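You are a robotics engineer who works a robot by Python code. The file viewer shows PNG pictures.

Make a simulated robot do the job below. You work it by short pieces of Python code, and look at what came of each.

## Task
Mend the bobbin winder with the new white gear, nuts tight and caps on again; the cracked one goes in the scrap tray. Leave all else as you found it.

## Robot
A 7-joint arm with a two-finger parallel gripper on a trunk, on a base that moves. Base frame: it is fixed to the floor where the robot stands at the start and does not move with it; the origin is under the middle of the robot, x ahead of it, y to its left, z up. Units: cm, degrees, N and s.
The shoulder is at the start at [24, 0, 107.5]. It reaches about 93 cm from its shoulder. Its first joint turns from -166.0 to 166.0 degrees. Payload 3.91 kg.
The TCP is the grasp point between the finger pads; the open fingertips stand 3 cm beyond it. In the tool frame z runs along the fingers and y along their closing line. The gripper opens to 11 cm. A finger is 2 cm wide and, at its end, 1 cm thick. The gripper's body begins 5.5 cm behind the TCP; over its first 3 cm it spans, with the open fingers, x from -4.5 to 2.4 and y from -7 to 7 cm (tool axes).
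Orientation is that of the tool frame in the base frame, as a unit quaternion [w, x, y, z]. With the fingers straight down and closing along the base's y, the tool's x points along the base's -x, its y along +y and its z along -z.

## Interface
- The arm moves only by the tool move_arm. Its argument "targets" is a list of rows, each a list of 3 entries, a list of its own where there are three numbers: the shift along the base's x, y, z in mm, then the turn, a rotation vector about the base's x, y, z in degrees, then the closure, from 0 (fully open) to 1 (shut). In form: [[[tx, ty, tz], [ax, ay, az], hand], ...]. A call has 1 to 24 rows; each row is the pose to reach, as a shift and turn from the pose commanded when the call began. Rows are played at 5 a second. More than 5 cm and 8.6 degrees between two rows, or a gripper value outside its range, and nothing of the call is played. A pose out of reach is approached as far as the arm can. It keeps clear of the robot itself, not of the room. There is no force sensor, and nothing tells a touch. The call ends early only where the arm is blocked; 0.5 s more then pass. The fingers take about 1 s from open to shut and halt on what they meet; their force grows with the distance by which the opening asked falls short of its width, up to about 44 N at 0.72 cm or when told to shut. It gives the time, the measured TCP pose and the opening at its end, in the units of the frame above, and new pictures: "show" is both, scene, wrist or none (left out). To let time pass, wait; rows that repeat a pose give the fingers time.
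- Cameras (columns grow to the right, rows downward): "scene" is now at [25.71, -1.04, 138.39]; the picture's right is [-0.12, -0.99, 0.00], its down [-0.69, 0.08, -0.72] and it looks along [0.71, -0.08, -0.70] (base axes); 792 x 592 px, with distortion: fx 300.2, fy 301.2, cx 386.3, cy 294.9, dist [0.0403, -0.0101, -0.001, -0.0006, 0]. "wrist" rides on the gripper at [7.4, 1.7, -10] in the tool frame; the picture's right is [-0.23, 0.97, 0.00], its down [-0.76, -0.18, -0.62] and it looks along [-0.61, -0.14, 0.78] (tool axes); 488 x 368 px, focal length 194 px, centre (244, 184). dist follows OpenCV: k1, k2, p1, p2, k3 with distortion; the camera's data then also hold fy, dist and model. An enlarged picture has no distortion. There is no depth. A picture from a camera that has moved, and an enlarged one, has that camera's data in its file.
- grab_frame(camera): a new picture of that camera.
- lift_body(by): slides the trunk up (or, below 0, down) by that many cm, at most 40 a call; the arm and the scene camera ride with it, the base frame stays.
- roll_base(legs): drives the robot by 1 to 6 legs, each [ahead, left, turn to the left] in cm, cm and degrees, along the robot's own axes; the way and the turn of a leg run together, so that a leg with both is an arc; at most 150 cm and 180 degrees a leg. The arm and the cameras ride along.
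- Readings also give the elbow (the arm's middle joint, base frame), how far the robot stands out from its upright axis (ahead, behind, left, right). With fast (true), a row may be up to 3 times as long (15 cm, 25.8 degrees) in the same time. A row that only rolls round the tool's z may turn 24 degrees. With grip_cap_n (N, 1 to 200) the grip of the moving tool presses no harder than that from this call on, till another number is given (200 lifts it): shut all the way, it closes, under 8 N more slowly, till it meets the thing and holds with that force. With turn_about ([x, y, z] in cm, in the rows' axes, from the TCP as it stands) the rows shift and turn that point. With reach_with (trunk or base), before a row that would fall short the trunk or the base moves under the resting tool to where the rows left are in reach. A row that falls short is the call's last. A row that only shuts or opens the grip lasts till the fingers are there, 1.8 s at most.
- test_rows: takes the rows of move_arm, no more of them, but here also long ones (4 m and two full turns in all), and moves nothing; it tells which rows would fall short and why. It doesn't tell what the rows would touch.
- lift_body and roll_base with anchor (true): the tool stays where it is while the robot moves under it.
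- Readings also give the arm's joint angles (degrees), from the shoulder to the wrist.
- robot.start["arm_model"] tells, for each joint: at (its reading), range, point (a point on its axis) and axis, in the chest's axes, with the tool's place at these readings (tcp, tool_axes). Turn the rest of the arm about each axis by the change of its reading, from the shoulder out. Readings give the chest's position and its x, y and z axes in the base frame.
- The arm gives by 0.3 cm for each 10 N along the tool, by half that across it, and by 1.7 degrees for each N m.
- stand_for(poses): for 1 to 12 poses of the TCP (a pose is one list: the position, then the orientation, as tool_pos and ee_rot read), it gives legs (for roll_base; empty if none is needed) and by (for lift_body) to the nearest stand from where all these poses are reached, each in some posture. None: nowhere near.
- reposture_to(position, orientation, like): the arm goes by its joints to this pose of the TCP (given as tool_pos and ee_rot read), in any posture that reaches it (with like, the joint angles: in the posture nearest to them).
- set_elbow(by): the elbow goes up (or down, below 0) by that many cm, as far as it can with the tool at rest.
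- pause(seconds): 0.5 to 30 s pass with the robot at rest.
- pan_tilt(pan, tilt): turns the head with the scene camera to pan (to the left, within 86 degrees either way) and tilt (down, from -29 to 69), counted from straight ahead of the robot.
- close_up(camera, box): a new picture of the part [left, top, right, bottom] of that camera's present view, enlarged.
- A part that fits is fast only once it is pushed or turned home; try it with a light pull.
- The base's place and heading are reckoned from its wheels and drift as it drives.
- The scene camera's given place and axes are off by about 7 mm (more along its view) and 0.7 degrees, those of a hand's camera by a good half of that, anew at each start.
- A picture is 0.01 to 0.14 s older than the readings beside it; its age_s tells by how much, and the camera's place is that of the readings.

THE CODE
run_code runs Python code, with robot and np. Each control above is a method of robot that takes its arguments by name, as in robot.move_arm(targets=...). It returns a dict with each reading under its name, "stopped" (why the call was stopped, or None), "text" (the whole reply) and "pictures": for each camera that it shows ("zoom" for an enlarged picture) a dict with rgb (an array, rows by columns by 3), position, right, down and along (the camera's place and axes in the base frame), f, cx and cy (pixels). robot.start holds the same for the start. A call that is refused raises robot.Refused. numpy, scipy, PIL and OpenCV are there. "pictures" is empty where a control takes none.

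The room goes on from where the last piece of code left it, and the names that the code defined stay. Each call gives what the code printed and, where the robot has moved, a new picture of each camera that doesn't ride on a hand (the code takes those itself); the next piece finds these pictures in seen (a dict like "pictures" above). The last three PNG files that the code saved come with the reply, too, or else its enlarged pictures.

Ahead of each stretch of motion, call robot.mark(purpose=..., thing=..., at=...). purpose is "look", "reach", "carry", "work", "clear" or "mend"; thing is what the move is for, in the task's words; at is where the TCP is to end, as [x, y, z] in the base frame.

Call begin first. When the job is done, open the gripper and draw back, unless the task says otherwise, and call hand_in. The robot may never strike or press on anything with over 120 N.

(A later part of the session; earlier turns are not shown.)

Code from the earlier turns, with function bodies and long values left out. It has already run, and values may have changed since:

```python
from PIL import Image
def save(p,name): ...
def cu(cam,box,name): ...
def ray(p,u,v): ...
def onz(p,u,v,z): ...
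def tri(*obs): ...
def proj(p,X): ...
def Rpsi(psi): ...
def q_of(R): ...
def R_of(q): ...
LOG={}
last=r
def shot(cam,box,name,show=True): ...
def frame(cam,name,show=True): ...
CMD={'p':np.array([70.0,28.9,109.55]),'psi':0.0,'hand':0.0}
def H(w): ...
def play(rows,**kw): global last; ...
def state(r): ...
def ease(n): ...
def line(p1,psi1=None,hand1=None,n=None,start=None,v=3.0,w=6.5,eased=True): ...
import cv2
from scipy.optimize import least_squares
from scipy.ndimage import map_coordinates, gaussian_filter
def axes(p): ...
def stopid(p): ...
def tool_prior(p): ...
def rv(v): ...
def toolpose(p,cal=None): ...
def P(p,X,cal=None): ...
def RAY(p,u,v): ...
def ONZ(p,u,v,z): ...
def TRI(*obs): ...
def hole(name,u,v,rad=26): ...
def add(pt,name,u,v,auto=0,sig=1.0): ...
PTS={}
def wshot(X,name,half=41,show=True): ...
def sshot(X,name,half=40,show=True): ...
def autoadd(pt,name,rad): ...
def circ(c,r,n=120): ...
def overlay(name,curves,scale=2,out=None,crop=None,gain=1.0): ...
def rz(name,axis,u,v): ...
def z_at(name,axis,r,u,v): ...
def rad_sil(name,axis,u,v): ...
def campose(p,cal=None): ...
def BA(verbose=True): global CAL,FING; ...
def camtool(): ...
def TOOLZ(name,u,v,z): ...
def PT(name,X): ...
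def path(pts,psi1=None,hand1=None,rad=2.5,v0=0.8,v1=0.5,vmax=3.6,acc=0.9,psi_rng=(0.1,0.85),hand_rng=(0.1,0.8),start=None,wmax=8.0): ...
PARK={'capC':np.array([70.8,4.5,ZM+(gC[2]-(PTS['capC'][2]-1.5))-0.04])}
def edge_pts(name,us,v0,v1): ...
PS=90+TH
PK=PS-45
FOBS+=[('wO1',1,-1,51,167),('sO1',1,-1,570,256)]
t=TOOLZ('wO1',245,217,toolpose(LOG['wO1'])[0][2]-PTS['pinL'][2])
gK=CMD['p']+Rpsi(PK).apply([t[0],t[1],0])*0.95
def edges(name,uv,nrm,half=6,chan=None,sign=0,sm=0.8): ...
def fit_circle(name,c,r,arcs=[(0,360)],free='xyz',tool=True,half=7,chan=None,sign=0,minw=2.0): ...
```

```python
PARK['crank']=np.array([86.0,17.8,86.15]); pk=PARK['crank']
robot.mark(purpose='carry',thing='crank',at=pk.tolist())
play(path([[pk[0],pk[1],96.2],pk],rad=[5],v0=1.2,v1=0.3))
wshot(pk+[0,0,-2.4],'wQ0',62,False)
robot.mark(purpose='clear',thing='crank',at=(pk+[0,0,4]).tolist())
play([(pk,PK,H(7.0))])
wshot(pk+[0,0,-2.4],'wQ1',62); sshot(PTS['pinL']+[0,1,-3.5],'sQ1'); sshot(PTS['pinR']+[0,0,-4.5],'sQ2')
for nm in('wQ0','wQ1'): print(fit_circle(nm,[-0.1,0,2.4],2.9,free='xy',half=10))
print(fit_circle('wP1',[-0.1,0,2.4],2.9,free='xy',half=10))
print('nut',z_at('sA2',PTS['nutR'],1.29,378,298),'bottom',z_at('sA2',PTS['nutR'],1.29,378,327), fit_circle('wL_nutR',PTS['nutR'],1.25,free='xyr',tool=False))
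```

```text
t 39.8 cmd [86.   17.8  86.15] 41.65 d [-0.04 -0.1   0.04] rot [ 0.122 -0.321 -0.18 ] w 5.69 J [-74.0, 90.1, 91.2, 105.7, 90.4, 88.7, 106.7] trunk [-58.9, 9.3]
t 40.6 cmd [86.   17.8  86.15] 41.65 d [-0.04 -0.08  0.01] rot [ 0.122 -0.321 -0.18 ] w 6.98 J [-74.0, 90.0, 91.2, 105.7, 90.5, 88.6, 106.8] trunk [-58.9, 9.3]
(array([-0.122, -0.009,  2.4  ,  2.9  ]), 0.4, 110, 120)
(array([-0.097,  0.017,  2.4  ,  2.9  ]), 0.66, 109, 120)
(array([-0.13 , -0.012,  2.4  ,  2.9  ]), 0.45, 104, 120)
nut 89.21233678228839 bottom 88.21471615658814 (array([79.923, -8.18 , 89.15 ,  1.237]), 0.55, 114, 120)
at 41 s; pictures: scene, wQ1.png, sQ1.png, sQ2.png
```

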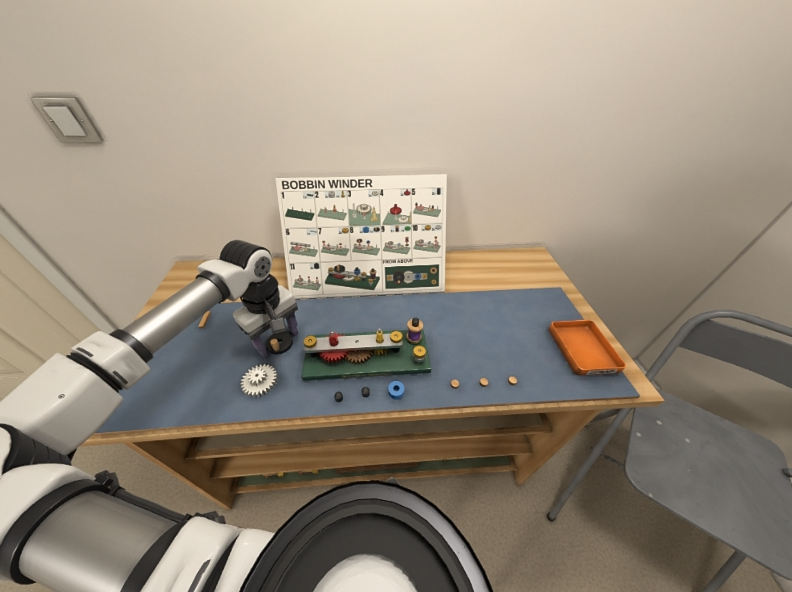

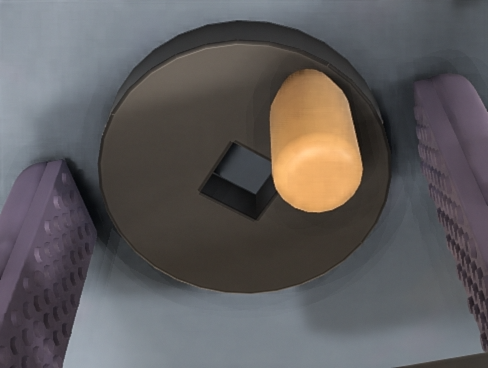

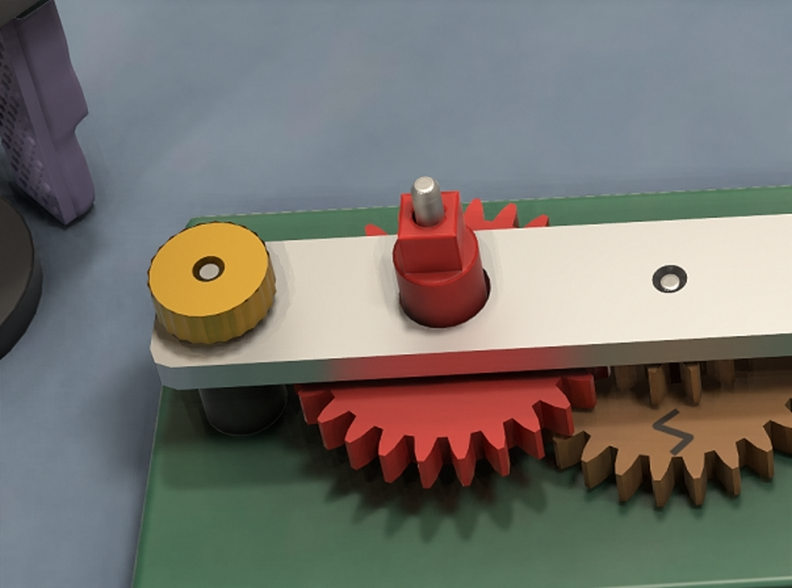

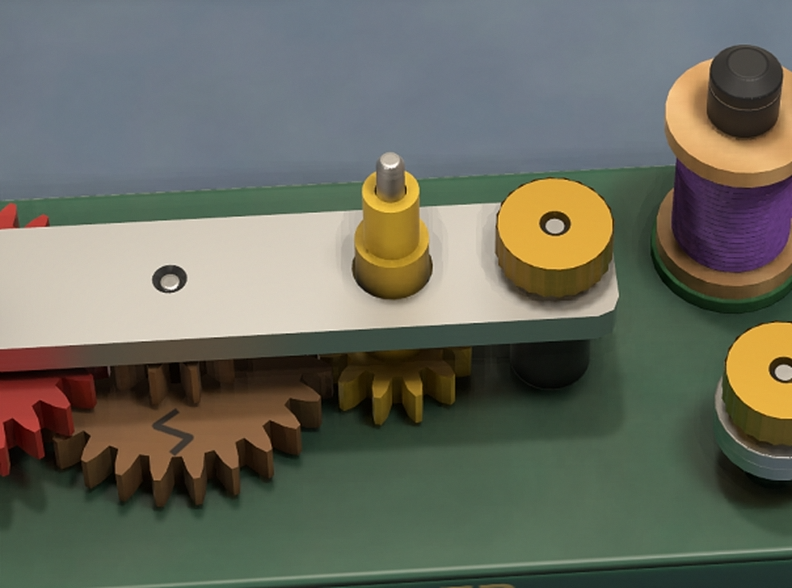

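```python
def TOOLX(name,u,v,x):
    p=LOG[name]; o,A=camtool(); d=A@np.array([(u-p['cx'])/p['f'],(v-p['cy'])/p['f'],1]); return o+d*(x-o[0])/d[0]
for uv in[(167,96),(204,87),(265,86),(283,110),(305,170),(322,224),(375,224),(420,368),(240,232)]:
    print(uv,[ (TOOLX('wBf2',*uv,x)-[0,4.03/2,0]).round(2) for x in(0.95,0.6)])
# scene view of the finger's outer face (sM1): width and step height
pos,Rt=toolpose(LOG['wM1'])
def scene_on_tool_plane(name,pos,Rt,u,v,k,val):
    o,d=RAY(LOG[name],u,v); o=Rt.T@(o-pos); d=Rt.T@d; return o+d*(val-o[k])/d[k]
for uv,y in[((354,335),2.55),((458,335),2.55),((354,265),3.2),((460,263),3.2),((345,120),3.3),((462,115),3.3)]:
    print(uv,scene_on_tool_plane('sM1',pos,Rt,*uv,1,y))
pos,Rt=toolpose(LOG['wD1'])
for uv in[(471,375),(512,370),(519,340),(518,285),(525,277),(522,200),(511,140),(284,385),(270,340),(268,306),(246,303),(237,275)]:
    print(uv,(scene_on_tool_plane('sD1',pos,Rt,*uv,0,0.8)).round(2), 'inner',2.62/2)
gN=np.array([PTS['nutL'][0],PTS['nutL'][1],91.35])
d=(gN-CMD['p'])*10
for a0,a1 in[(-35,300),(-25,290)]:
    print(robot.test_rows(targets=[[list(d),[0,0,a0-PK],0.7]]+[[list(d),[0,0,a-PK],0.7] for a in np.linspace(a0,a1,16)[1:]])['text'])
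```

```text
(167, 96) [array([0.95, 0.08, 3.08]), array([0.6 , 0.08, 3.79])]
(204, 87) [array([0.95, 0.43, 3.1 ]), array([0.6 , 0.46, 3.81])]
(265, 86) [array([0.95, 0.97, 2.85]), array([0.6 , 1.03, 3.54])]
(283, 110) [array([0.95, 1.06, 2.31]), array([0.6 , 1.12, 2.98])]
(305, 170) [array([0.95, 1.07, 1.18]), array([0.6 , 1.13, 1.79])]
(322, 224) [array([0.95, 1.06, 0.28]), array([0.6 , 1.12, 0.84])]
(375, 224) [array([0.95, 1.45, 0.12]), array([0.6 , 1.53, 0.68])]
(420, 368) [array([ 0.95,  1.38, -1.82]), array([ 0.6 ,  1.46, -1.36])]
(240, 232) [array([0.95, 0.42, 0.41]), array([0.6 , 0.45, 0.99])]
(354, 335) [-1.046  2.55   2.623]
(458, 335) [1.006 2.55  2.792]
(354, 265) [-0.989  3.2   -0.256]
(460, 263) [ 1.015  3.2   -0.156]
(345, 120) [-1.038  3.3   -4.363]
(462, 115) [ 1.06   3.3   -4.344]
(471, 375) [ 0.8  -1.39  3.21] inner 1.31
(512, 370) [ 0.8  -2.23  3.17] inner 1.31
(519, 340) [ 0.8  -2.46  2.23] inner 1.31
(518, 285) [ 0.8  -2.6   0.51] inner 1.31
(525, 277) [ 0.8  -2.76  0.29] inner 1.31
(522, 200) [ 0.8 -2.9 -2. ] inner 1.31
(511, 140) [ 0.8  -2.85 -3.72] inner 1.31
(284, 385) [0.8  2.38 2.93] inner 1.31
(270, 340) [0.8  2.44 1.47] inner 1.31
(268, 306) [0.8  2.33 0.42] inner 1.31
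(246, 303) [0.8  2.73 0.27] inner 1.31
(237, 275) [ 0.8   2.78 -0.59] inner 1.31
every row is in reach
every row is in reach
at 41 s; pictures: scene
```

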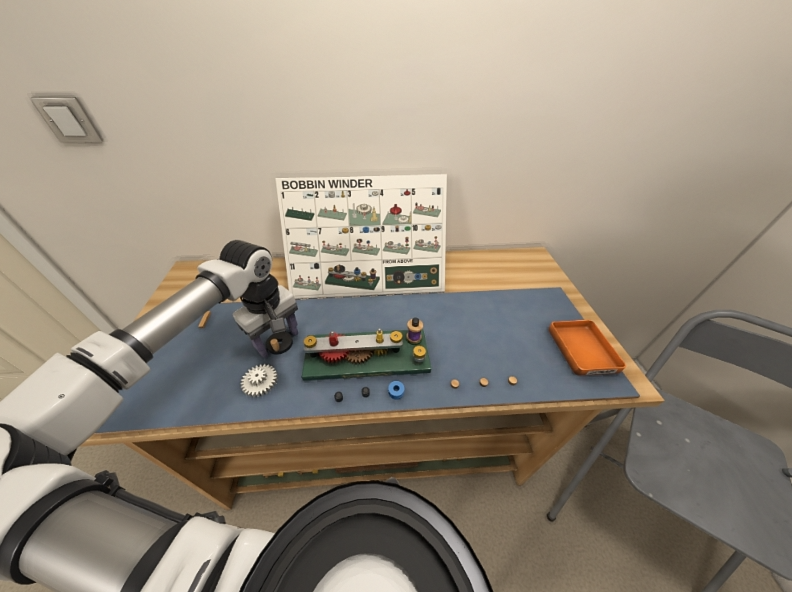

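```python
gN=np.array([PTS['nutL'][0],PTS['nutL'][1],91.35])
robot.mark(purpose='reach',thing='left nut',at=gN.tolist())
rows=path([[pk[0],pk[1],95.5],[gN[0],gN[1],95.5],gN],psi1=-28,hand1=H(3.6),rad=[3.5,2.0],v0=0.9,v1=0.5,psi_rng=(0.15,0.85),hand_rng=(0.3,0.62))
print(len(rows)); play(rows)
wshot(PTS['nutL']+[0,0,-0.3],'wR1',41); sshot(PTS['nutL'],'sR1');
def nut_in_tool(name,z=None,guess=(0,0)):
    z=CMD['p'][2]-PTS['nutL'][2] if z is None else z
    uv=PT(name,[guess[0],guess[1],z])[0]
    f=fit_circle(name,[guess[0],guess[1],z],1.24,free='xyz',half=22,chan=[1,1,-1],sign=-1)
    return f
print(nut_in_tool('wR1'))
```

```text
14
t 43.8 cmd [80.96   9.681 91.35 ] -28.0 d [ 0.11  -0.161  0.16 ] rot [-0.055 -0.222 -0.239] w 3.64 J [-73.0, 91.3, 83.6, 119.6, 85.7, 94.8, 161.2] trunk [-58.9, 9.3]
(array([ 0.049, -0.021,  2.404,  1.24 ]), 0.23, 120, 120)
at 44 s; pictures: scene, wR1.png, sR1.png
```

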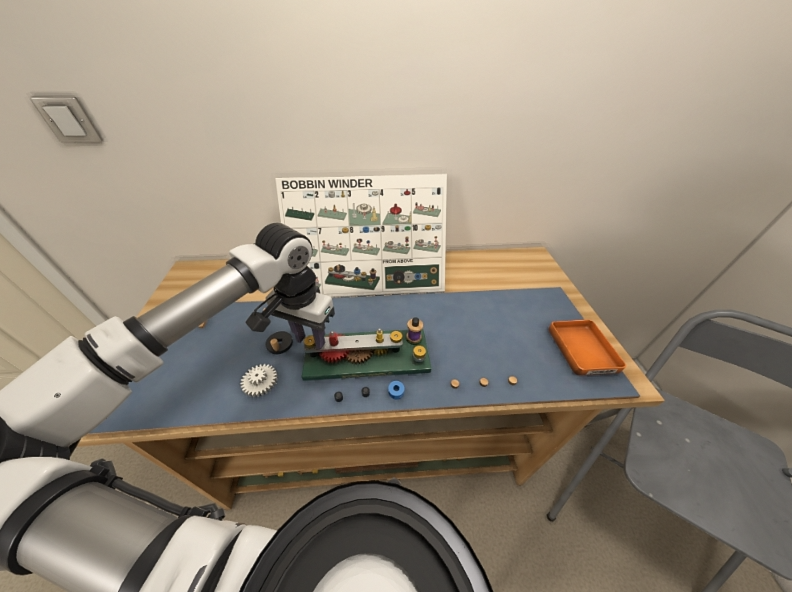

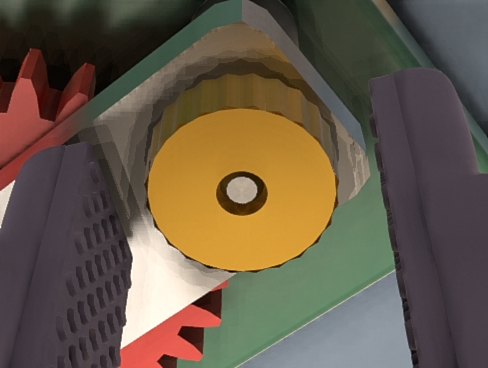

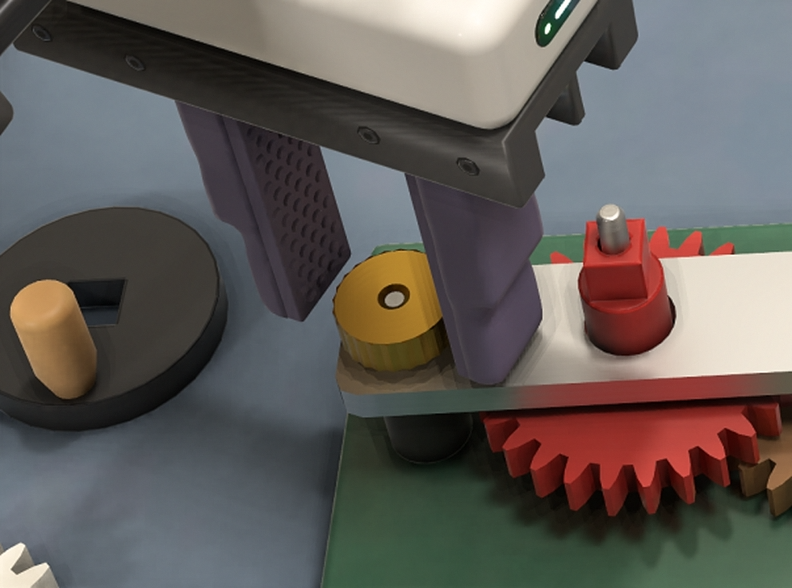

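```python
def turn_rows(psi1,dz=0.0,hand=None,wmax=20.0,w0=5.0,w1=6.0,acc=4.0,dxy=(0,0)):
    p0,ps0=CMD['p'].copy(),CMD['psi']; hand=CMD['hand'] if hand is None else hand
    L=abs(psi1-ps0); g=np.linspace(0,L,500); v=np.minimum(wmax,np.minimum(np.sqrt(w0**2+2*acc*g),np.sqrt(w1**2+2*acc*(L-g))))
    t=np.r_[0,np.cumsum(np.diff(g)/((v[1:]+v[:-1])/2))]; n=int(np.ceil(t[-1])); gs=np.interp(np.arange(1,n+1)/n*t[-1],t,g)/L
    return [(p0+np.array([dxy[0],dxy[1],dz])*s,ps0+(psi1-ps0)*s,hand) for s in gs]
gN=CMD['p']+Rpsi(-28).apply([0.06,-0.02,0])+[0,0,-0.05]
robot.mark(purpose='work',thing='left nut',at=(gN+[0,0,0.2]).tolist())
play([(gN,-28,H(3.0)),(gN,-28,1.0)],grip_cap_n=200)
wshot(PTS['nutL']+[0,0,-0.3],'wS0',41,False); print(nut_in_tool('wS0'))
try:
    play(turn_rows(132,dz=0.1))
except robot.Refused as e:
    print('refused',e); play(turn_rows(132))
wshot(PTS['nutL']+[0,0,-0.3],'wS1',41); print(nut_in_tool('wS1')); sshot(PTS['nutL'],'sS1');
```

```text
t 44.6 cmd [80.897  9.692 91.3  ] -28.0 d [-0.007 -0.052  0.26 ] rot [-0.055 -0.222 -0.239] w 2.19 J [-73.2, 91.3, 83.6, 119.8, 85.7, 94.8, 161.2] trunk [-58.9, 9.3]
(array([-0.073, -0.03 ,  2.367,  1.24 ]), 0.24, 87, 120)
t 47.2 cmd [80.897  9.692 91.4  ] 132.0 d [-0.047 -0.022  0.21 ] rot [-0.    -0.     0.098] w 2.18 J [-73.6, 97.1, 87.4, 119.7, 82.4, 88.8, 1.7] trunk [-58.9, 9.3]
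(array([-0.082, -0.03 ,  2.37 ,  1.24 ]), 0.25, 90, 120)
at 47 s; pictures: scene, wS1.png, sS1.png
```

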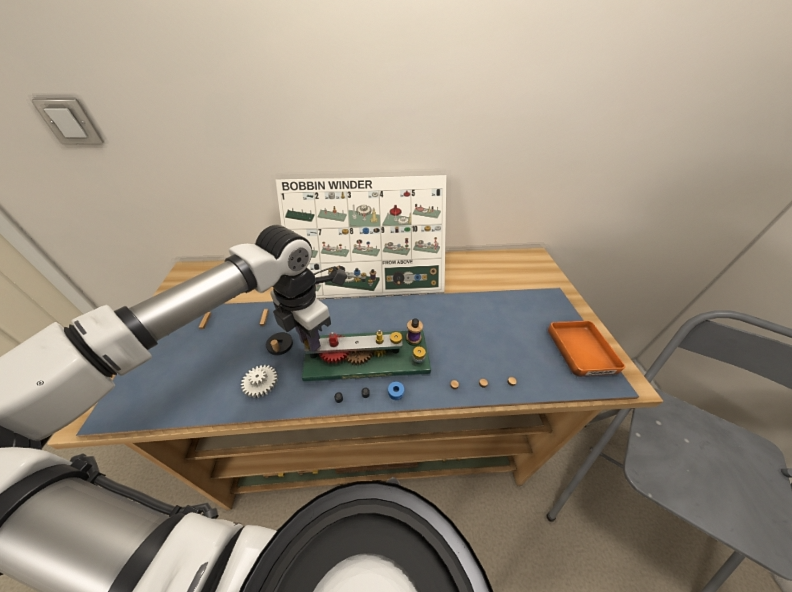

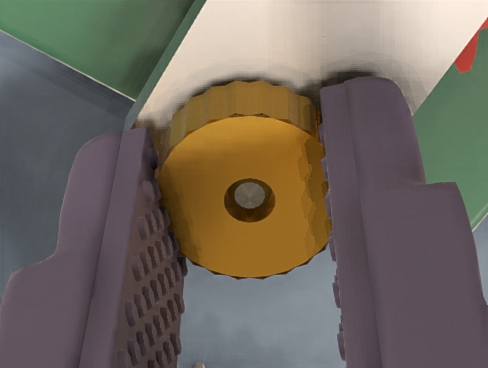

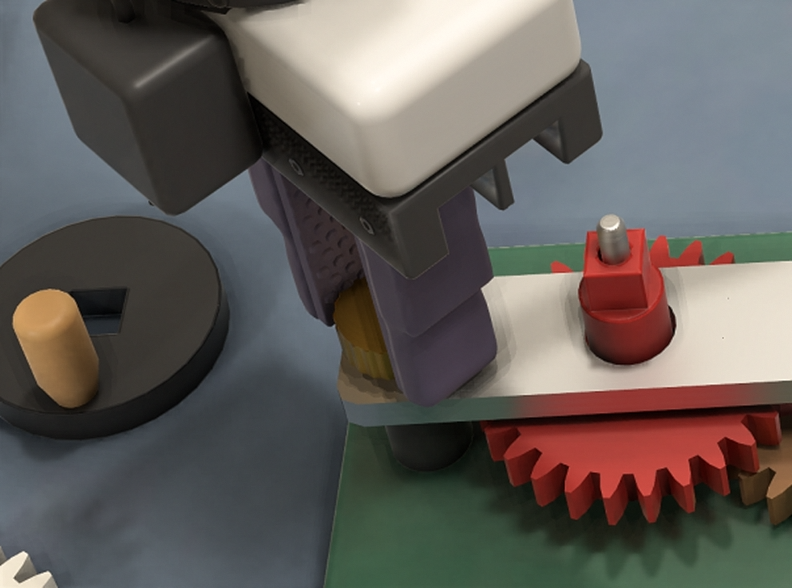

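```python
def side(names,out,crop=None,scale=2,gain=None):
    ims=[]
    for i,n in enumerate(names):
        im=LOG[n]['rgb']
        if crop: im=im[crop[1]:crop[3],crop[0]:crop[2]]
        g=1 if gain is None else gain
        ims.append(cv2.resize(np.clip(im*float(g),0,255).astype(np.uint8),None,fx=scale,fy=scale,interpolation=cv2.INTER_CUBIC))
    Image.fromarray(np.hstack(ims)).save(out)
side(['wS0','wS1'],'m.png',(130,60,370,300),3,1.3)
print(last['text'])
for n in('wR1','wS0','wS1'): print(LOG[n]['cx'],LOG[n]['cy'],LOG[n]['position'])
```

```text
clock: 47.2
tool_pos: [80.85, 9.67, 91.61]
ee_rot: [0.0, 0.914, -0.406, 0.0]
grip_width: 2.18
joint angles: [-73.6, 97.1, 87.4, 119.7, 82.4, 88.8, 1.7]
elbow: [53.49, 33.5, 112.26]
joints allow a turn about the tool's z of: [170.0, -170.0]
trunk travel left (down, up): [-58.9, 9.3]
robot x, y, heading: [16.19, -0.17, -0.1]
stands out: [70.7, 34.0, 40.3, 34.0]
chest position: [30.0, -0.11, 107.63]
chest axes: [[1.0, -0.0007, 0.0002], [0.0007, 1.0, 0.0003], [-0.0002, -0.0003, 1.0]]
head pan, tilt: [-6.8, 44.3]
255.9 338.3 [ 75.36  14.49 101.33]
249.9 332.4 [ 75.25  14.55 101.25]
261.9 335.8 [ 84.72   3.05 101.41]
at 47 s; pictures: m.png
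```

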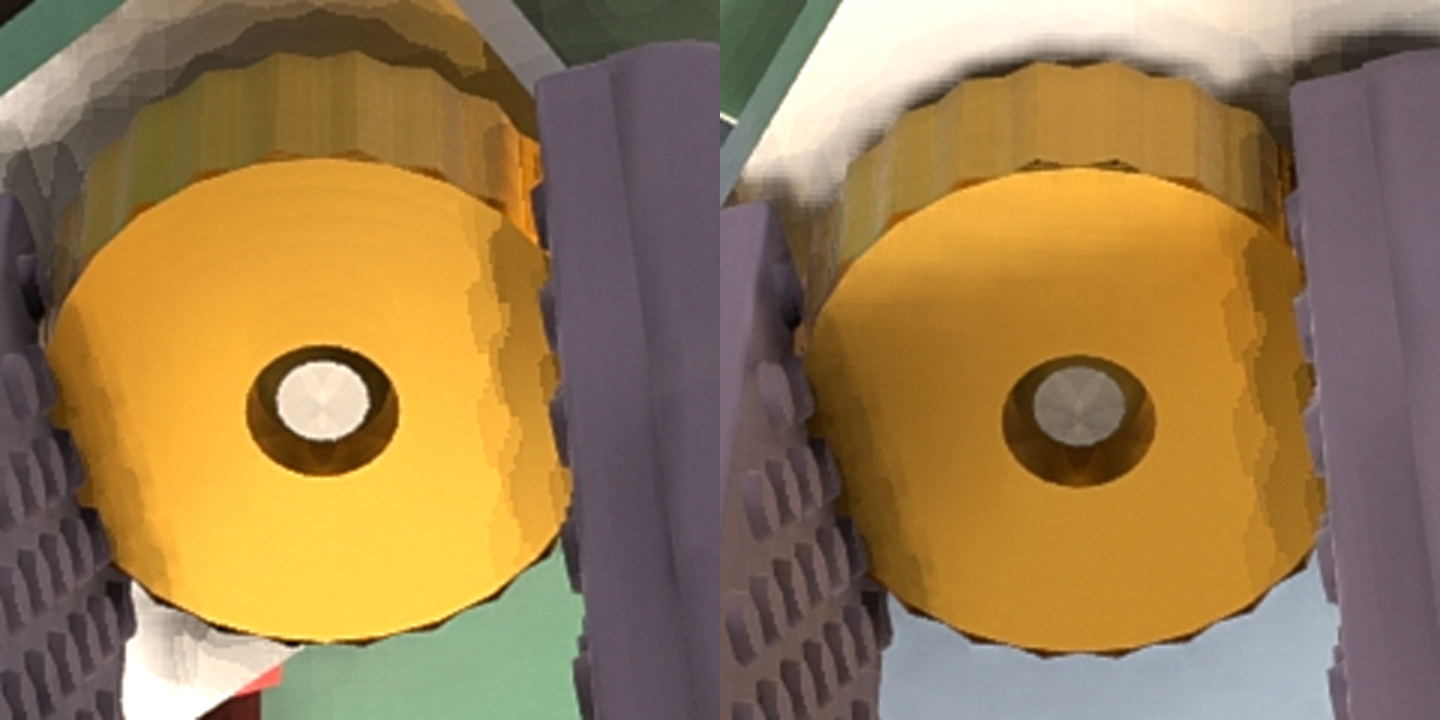

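```python
for n in('sA','sQ1','sR1','sS1'): print(n,LOG[n]['position'],LOG[n]['along'],LOG[n]['right'],LOG[n]['st']['robot x, y, heading'],LOG[n]['st']['chest position'])
play(turn_rows(297,dz=0.1))
wshot(PTS['nutL']+[0,0,-0.3],'wS2',41); print(nut_in_tool('wS2')); sshot(PTS['nutL'],'sS2');
print(last['text'])
```

```text
sA [ 41.74  -1.03 138.38] [ 0.711 -0.085 -0.699] [-0.118 -0.993  0.   ] [15.9, -0.18, 0.1] [29.97, 0.02, 107.49]
sQ1 [ 41.77  -1.03 138.34] [ 0.711 -0.085 -0.698] [-0.118 -0.993  0.   ] [16.18, -0.17, -0.1] [30.04, 0.08, 107.44]
sR1 [ 41.78  -1.03 138.28] [ 0.711 -0.085 -0.698] [-0.118 -0.993  0.   ] [16.18, -0.17, -0.1] [30.06, 0.08, 107.39]
sS1 [ 41.75  -1.07 138.62] [ 0.711 -0.085 -0.698] [-0.119 -0.993 -0.   ] [16.19, -0.17, -0.1] [30.0, -0.11, 107.63]
t 49.7 cmd [80.897  9.692 91.5  ] 297.0 d [ 0.013 -0.012 -0.05 ] rot [-0.18  -0.293 -0.087] w 2.18 J [-73.8, 108.2, 93.5, 119.9, 75.7, 77.8, -161.0] trunk [-58.9, 9.3]
(array([-0.096, -0.033,  2.392,  1.24 ]), 0.25, 88, 120)
clock: 49.7
tool_pos: [80.91, 9.68, 91.45]
ee_rot: [0.003, 0.523, 0.852, 0.0]
grip_width: 2.18
joint angles: [-73.8, 108.2, 93.5, 119.9, 75.7, 77.8, -161.0]
elbow: [53.2, 31.69, 118.63]
joints allow a turn about the tool's z of: [330.0, -10.0]
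trunk travel left (down, up): [-58.9, 9.3]
robot x, y, heading: [16.18, -0.17, -0.1]
stands out: [70.9, 34.0, 39.6, 34.0]
chest position: [30.03, -0.04, 107.54]
chest axes: [[1.0, -0.0006, 0.0], [0.0006, 1.0, 0.0002], [0.0, -0.0002, 1.0]]
head pan, tilt: [-6.8, 44.3]
at 50 s; pictures: scene, wS2.png, sS2.png
```

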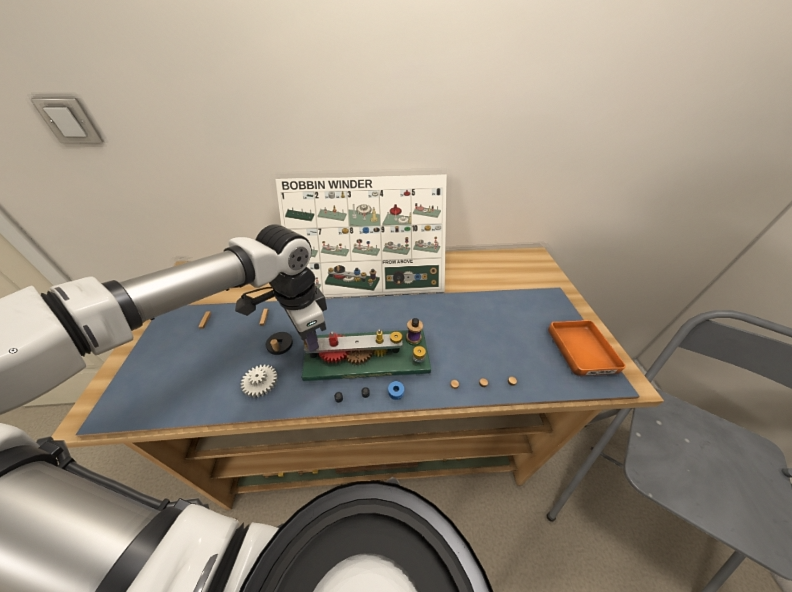

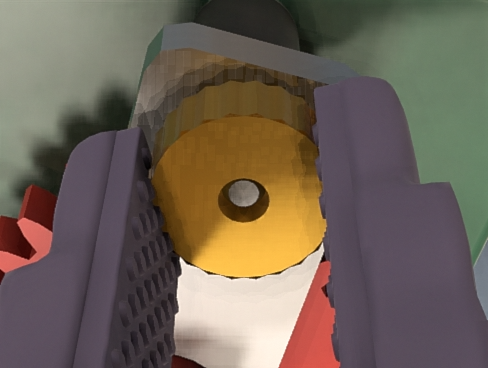

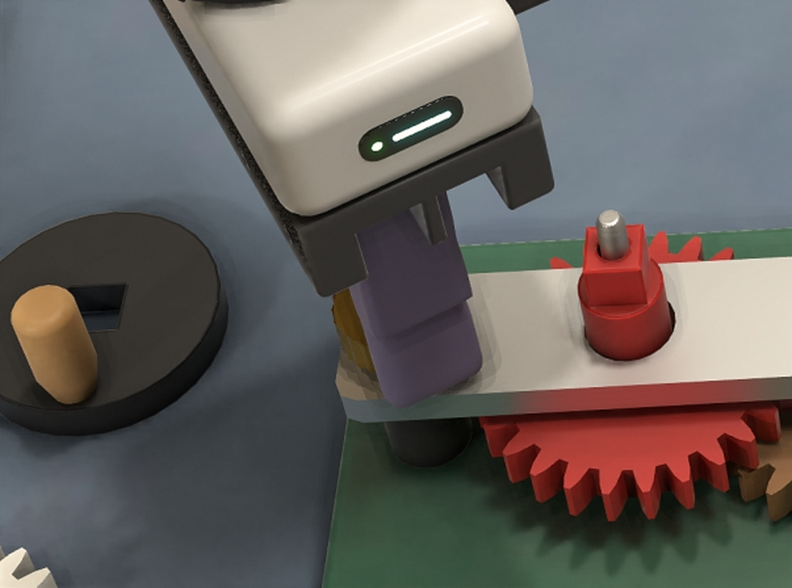

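```python
def post_off(name,z=2.39):
    f=nut_in_tool(name,z)[0]; uv=PT(name,f[:3])[0]
    im=LOG[name]['rgb'].astype(float); u,v=int(uv[0]),int(uv[1]); sub=im[v-24:v+22,u-24:u+24]
    m=(sub[...,2]>0.55*sub[...,0])&(sub[...,2]>45); ys,xs=np.nonzero(m)
    if len(xs)<10: return f,None
    return f,np.array([xs.mean()+u-24+.5-uv[0],ys.mean()+v-24+.5-uv[1],len(xs)])
p0=CMD['p'].copy()
play([(p0+[0,0,0.15],297,1.0),(p0+[0,0,0.3],297,1.0)])
wshot(PTS['nutL']+[0,0,-0.3],'wS3',41)
for n in('wR1','wS0','wS1','wS2','wS3'): print(n,post_off(n))
sshot(PTS['nutL'],'sS3');
```

```text
t 50.3 cmd [80.897  9.692 91.8  ] 297.0 d [ 0.013 -0.012 -0.35 ] rot [-0.315 -0.076  0.168] w 2.18 J [-73.8, 108.3, 93.5, 119.9, 75.5, 77.7, -161.2] trunk [-58.9, 9.3]
wR1 (array([ 0.05 , -0.021,  2.404,  1.24 ]), array([ -0.014,  -3.67 , 686.   ]))
wS0 (array([-0.074, -0.03 ,  2.368,  1.24 ]), array([  0.066,  -3.733, 677.   ]))
wS1 (array([-0.082, -0.03 ,  2.37 ,  1.24 ]), array([  0.145,  -5.47 , 616.   ]))
wS2 (array([-0.095, -0.033,  2.391,  1.24 ]), array([  0.35 ,  -7.007, 633.   ]))
wS3 (array([-0.102, -0.037,  2.403,  1.24 ]), array([  0.441,  -7.016, 616.   ]))
at 50 s; pictures: scene, wS3.png, sS3.png
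```

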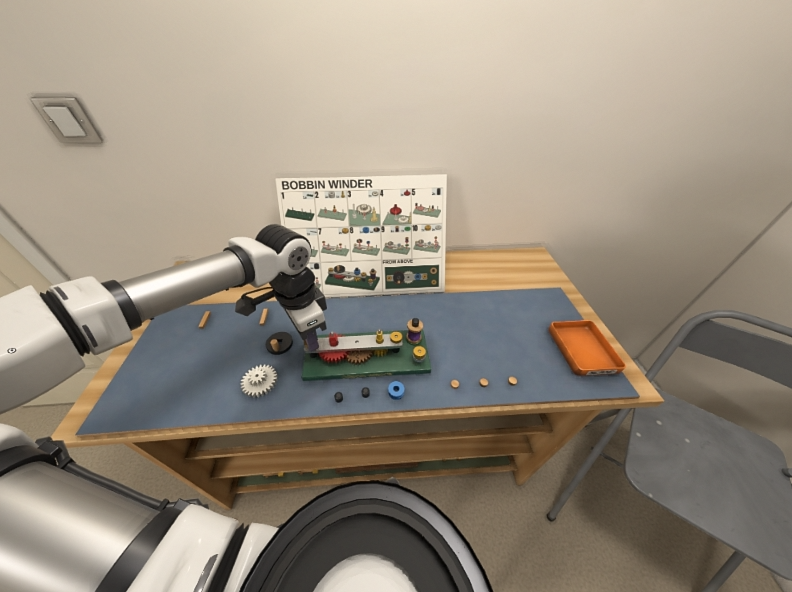

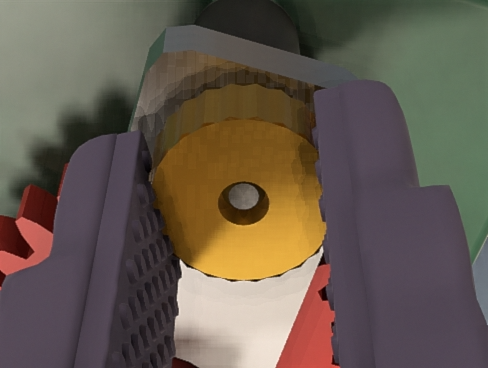

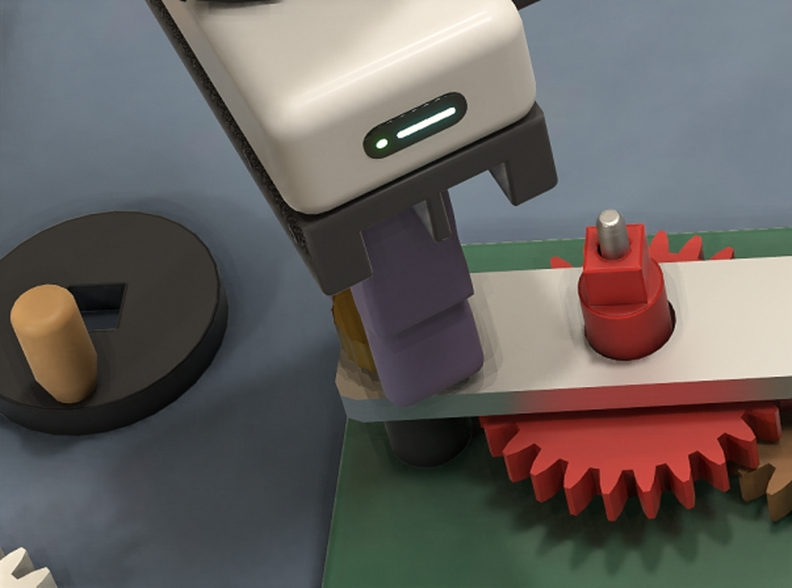

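```python
base=np.array([80.93,9.69,91.35])
def regrip(p,psi_to,w=3.5,relief=None):
    rows=[]
    ps0=CMD['psi']; 
    rows.append((p,ps0,CMD['hand'])) if np.linalg.norm(CMD['p']-p)>0.12 else None
    rows.append((p,ps0,H(w)))
    keep=dict(CMD); CMD.update(p=np.array(p,float),hand=H(w))
    rows+=turn_rows(psi_to,wmax=23.5,w0=10,w1=8,acc=6)
    CMD.update(keep)
    rows.append((p,psi_to,1.0))
    return rows
rows=regrip(base,-28); print(len(rows)); play(rows)
wshot(PTS['nutL']+[0,0,-0.3],'wT0',41,False); print(post_off('wT0'))
play(turn_rows(297,dz=0.35))
wshot(PTS['nutL']+[0,0,-0.3],'wT1',41); print(post_off('wT1'))
```

```text
19
t 55.2 cmd [80.93  9.69 91.35] -28.0 d [ 0.06 -0.12 -0.08] rot [ 0.083 -0.139 -0.35 ] w 2.29 J [-73.1, 91.6, 83.8, 119.7, 85.6, 94.6, 161.5] trunk [-58.9, 9.3]
(array([-0.042, -0.03 ,  2.177,  1.24 ]), array([  0.022,  -7.427, 659.   ]))
t 59.4 cmd [80.93  9.69 91.7 ] 297.0 d [ 0.07 -0.19 -0.28] rot [-0.12  -0.195  0.07 ] w 2.26 J [-73.7, 108.5, 93.9, 120.0, 75.7, 77.4, -161.3] trunk [-58.9, 9.3]
(array([-0.071, -0.037,  2.223,  1.24 ]), array([  0.646, -10.083, 575.   ]))
at 59 s; pictures: scene, wT1.png
```

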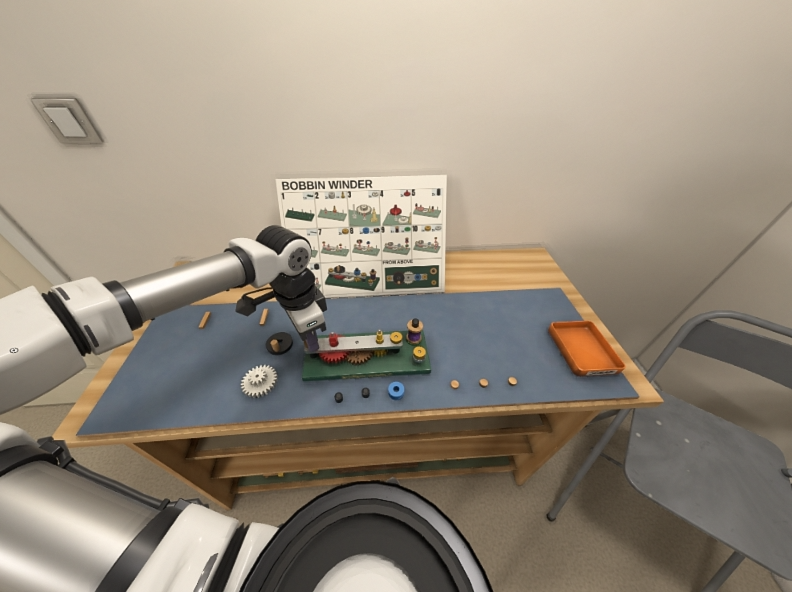

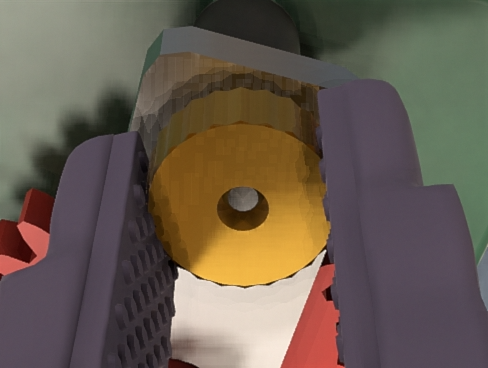

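```python
base=np.array([80.93,9.70,91.42])
play(regrip(base,-28))
wshot(PTS['nutL']+[0,0,-0.3],'wU0',41,False); print(post_off('wU0',2.2))
play(turn_rows(132,dz=0.35))
wshot(PTS['nutL']+[0,0,-0.3],'wU1',41); print(post_off('wU1',2.2))
```

```text
t 64.4 cmd [80.93  9.7  91.42] -28.0 d [ 0.05 -0.16  0.  ] rot [ 0.    0.   -0.35] w 2.33 J [-73.1, 90.6, 83.9, 119.8, 86.4, 95.0, 161.4] trunk [-58.9, 9.3]
(array([-0.1  , -0.028,  2.179,  1.24 ]), array([  0.073, -10.2  , 581.   ]))
t 67.0 cmd [80.93  9.7  91.77] 132.0 d [ 0.06 -0.16 -0.3 ] rot [-0.105  0.047  0.098] w 2.33 J [-73.6, 96.8, 87.2, 119.7, 82.6, 89.0, 1.6] trunk [-58.9, 9.3]
(array([-0.101, -0.028,  2.184,  1.24 ]), None)
at 67 s; pictures: scene, wU1.png
```

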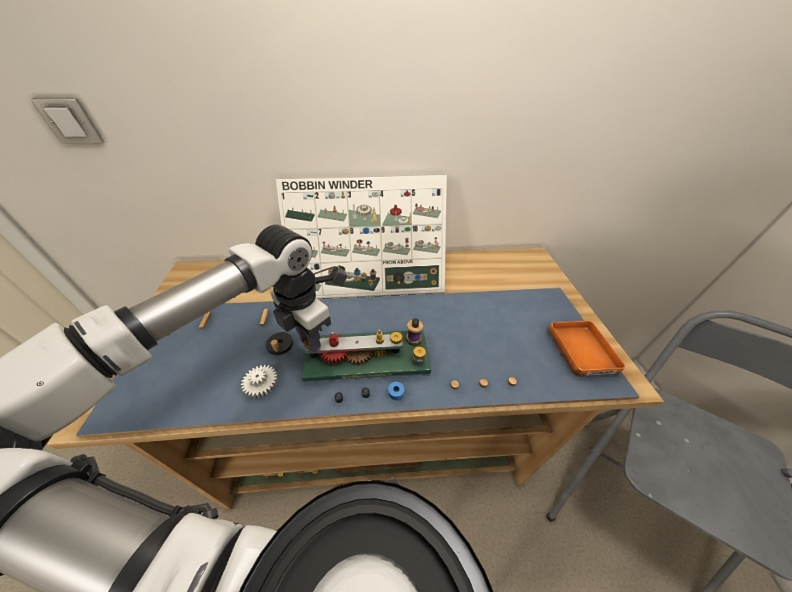

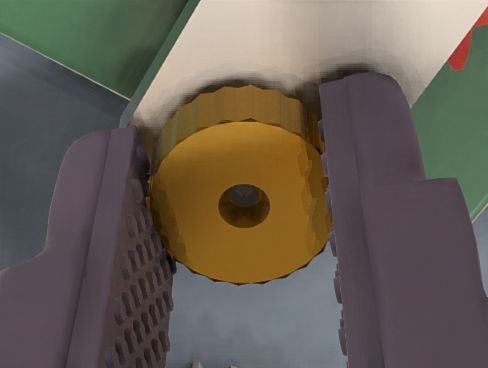

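```python
play(turn_rows(297,dz=0.03))
wshot(PTS['nutL']+[0,0,-0.3],'wU2',41); print(post_off('wU2',2.2)); sshot(PTS['nutL'],'sU2');
```

```text
t 69.5 cmd [80.93  9.7  91.8 ] 297.0 d [ 0.09  0.06 -0.29] rot [-0.315 -0.076  0.228] w 2.33 J [-73.8, 109.4, 93.8, 119.8, 74.7, 77.0, -161.0] trunk [-58.9, 9.3]
(array([-0.125, -0.034,  2.221,  1.24 ]), array([  0.187, -12.265, 505.   ]))
at 69 s; pictures: scene, wU2.png, sU2.png
```

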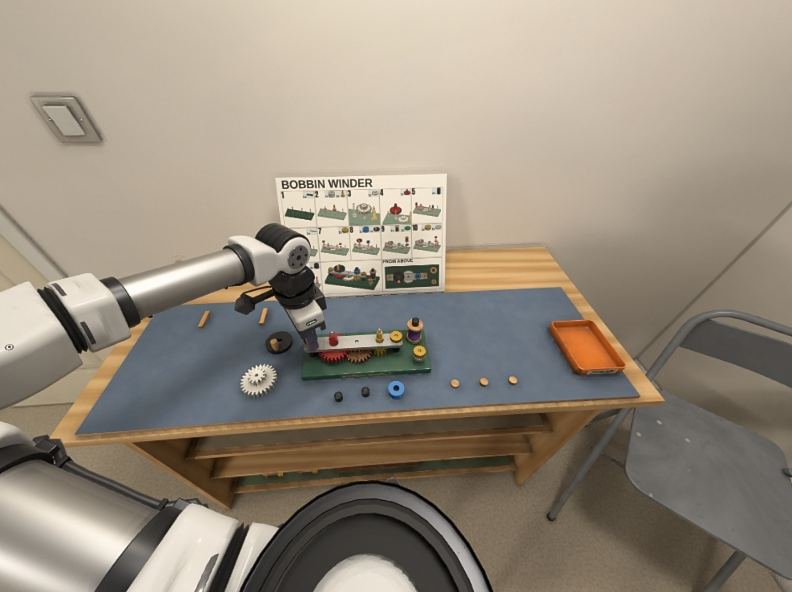

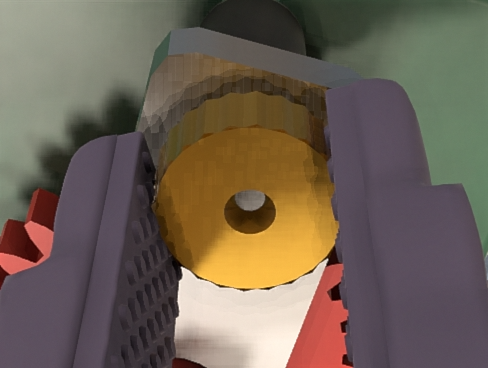

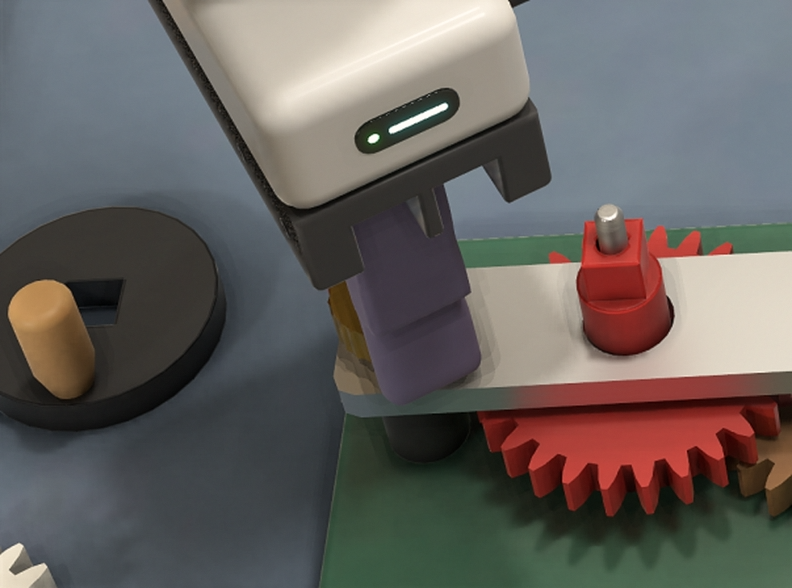

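```python
base=np.array([80.93,9.70,91.50])
play(regrip(base,-28))
wshot(PTS['nutL']+[0,0,-0.3],'wV0',41,False); print(post_off('wV0',2.2))
play(turn_rows(PS+30,dz=0.35))
wshot(PTS['nutL']+[0,0,-0.3],'wV1',41); print(post_off('wV1',2.2))
```

```text
t 74.5 cmd [80.93  9.7  91.5 ] -28.0 d [ 0.08 -0.06 -0.04] rot [-0.195  0.167 -0.489] w 2.3 J [-73.1, 91.4, 84.0, 119.4, 85.5, 94.5, 161.8] trunk [-58.9, 9.3]
(array([-0.037, -0.032,  2.157,  1.24 ]), array([  0.139, -12.018, 467.   ]))
t 76.9 cmd [80.93  9.7  91.85] 116.65 d [-0.11 -0.09 -0.28] rot [-0.    -0.    -0.155] w 2.3 J [-73.7, 96.5, 86.9, 119.9, 82.9, 89.4, 17.1] trunk [-58.9, 9.3]
(array([-0.032, -0.029,  2.151,  1.24 ]), array([ -0.892, -17.546,  31.   ]))
at 77 s; pictures: scene, wV1.png
```

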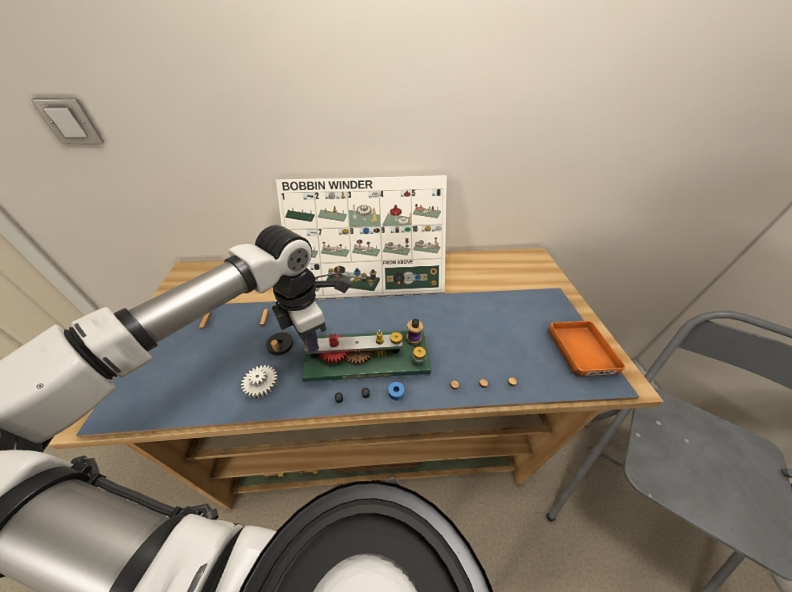

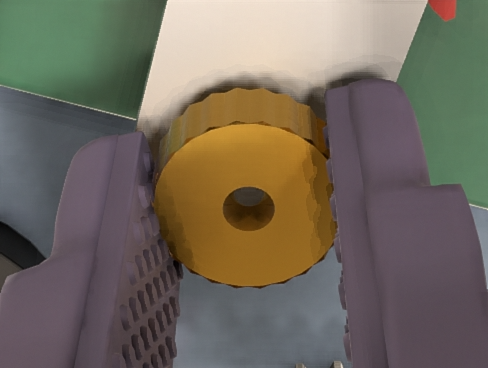

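```python
play(turn_rows(297,dz=0.08))
wshot(PTS['nutL']+[0,0,-0.0],'wV2',41); print(post_off('wV2',2.2)); sshot(PTS['nutL'],'sV2');
```

```text
t 79.7 cmd [80.93  9.7  91.93] 297.0 d [ 0.14 -0.01 -0.44] rot [-0.158 -0.038  0.07 ] w 2.3 J [-73.5, 109.7, 94.4, 119.8, 74.6, 76.5, -160.8] trunk [-58.9, 9.3]
(array([-0.05 , -0.032,  2.185,  1.24 ]), array([  1.742, -14.246, 350.   ]))
at 80 s; pictures: scene, wV2.png, sV2.png
```

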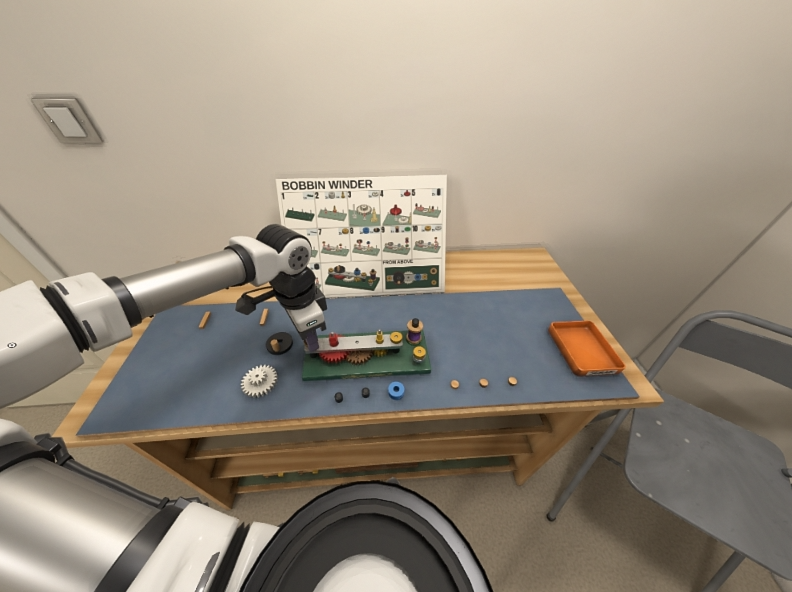

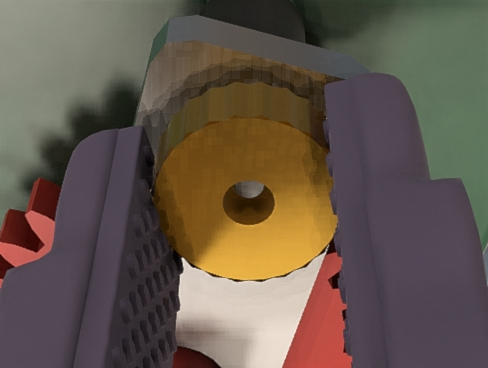

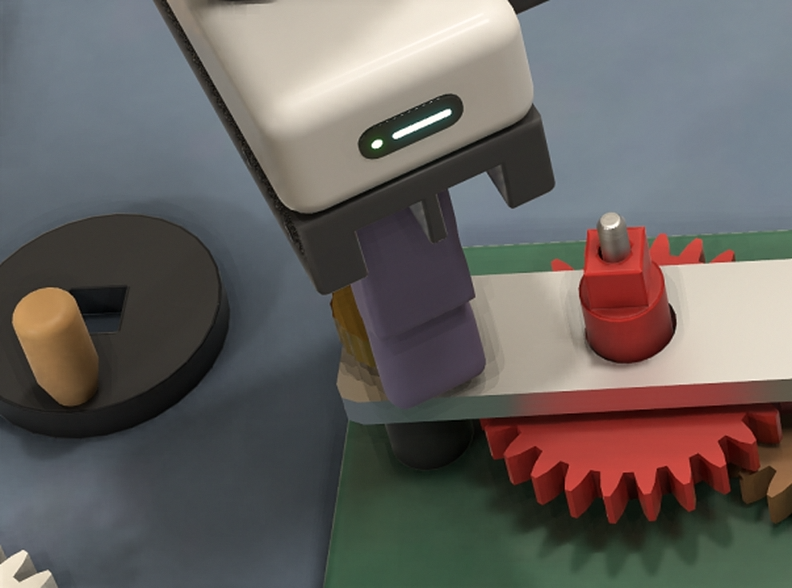

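```python
base=np.array([80.93,9.70,91.58])
play(regrip(base,-28))
play(turn_rows(297,dz=0.38))
wshot(PTS['nutL']+[0,0,0.2],'wW2',41); print(post_off('wW2',2.2))
```

```text
t 84.5 cmd [80.93  9.7  91.58] -28.0 d [-0.04 -0.07  0.08] rot [ 0.     0.    -0.128] w 2.15 J [-73.2, 92.0, 83.6, 119.6, 85.1, 94.5, 161.3] trunk [-58.9, 9.3]
t 88.7 cmd [80.93  9.7  91.96] 297.0 d [ 0.07  0.06 -0.04] rot [ 0.038 -0.158  0.228] w 2.19 J [-73.5, 110.2, 94.4, 119.7, 74.3, 76.4, -160.8] trunk [-58.9, 9.3]
(array([-0.124, -0.028,  2.227,  1.24 ]), None)
at 89 s; pictures: scene, wW2.png
```

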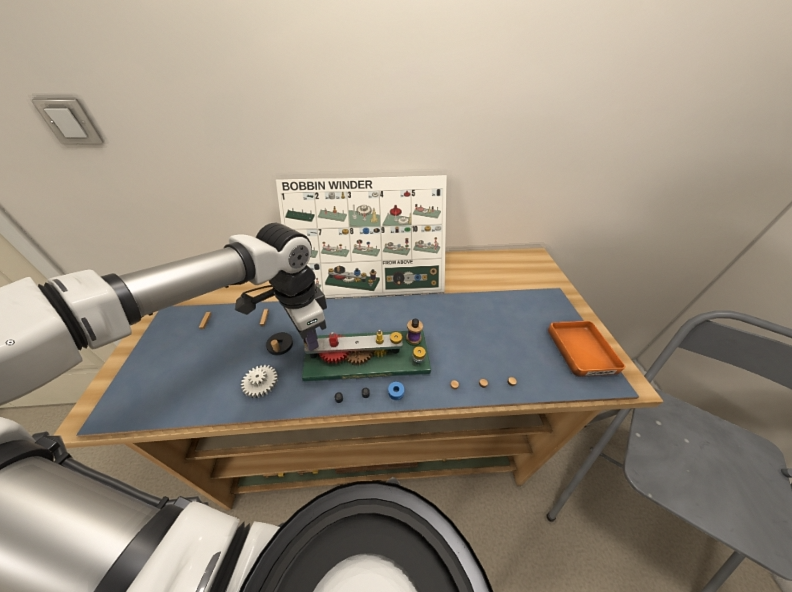

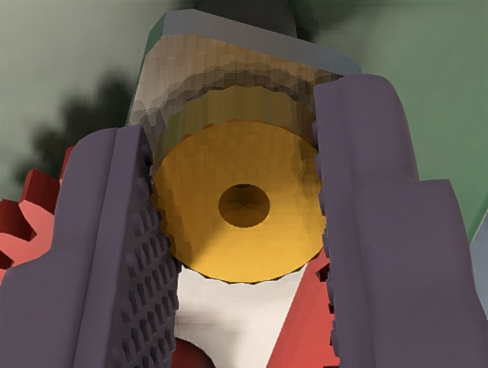

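```python
p0=CMD['p'].copy()
PARK['nutL']=np.array([71.4,10.6,86.08]); pk=PARK['nutL']
robot.mark(purpose='carry',thing='left nut',at=pk.tolist())
play([(p0+[0,0,dz],297,1.0) for dz in(0.3,0.8,1.6,2.6)])
wshot(PTS['nutL']+[0,0,1.3],'wX1',41); sshot(PTS['nutL'],'sX1'); print(nut_in_tool('wX1',2.2))
```

```text
t 89.9 cmd [80.93  9.7  94.56] 297.0 d [0.06 0.02 0.05] rot [ 0.076 -0.315 -0.027] w 2.19 J [-74.5, 112.1, 91.1, 119.2, 71.1, 78.4, -159.6] trunk [-58.9, 9.3]
(array([-0.104, -0.029,  2.196,  1.24 ]), 0.36, 80, 120)
at 90 s; pictures: scene, wX1.png, sX1.png
```

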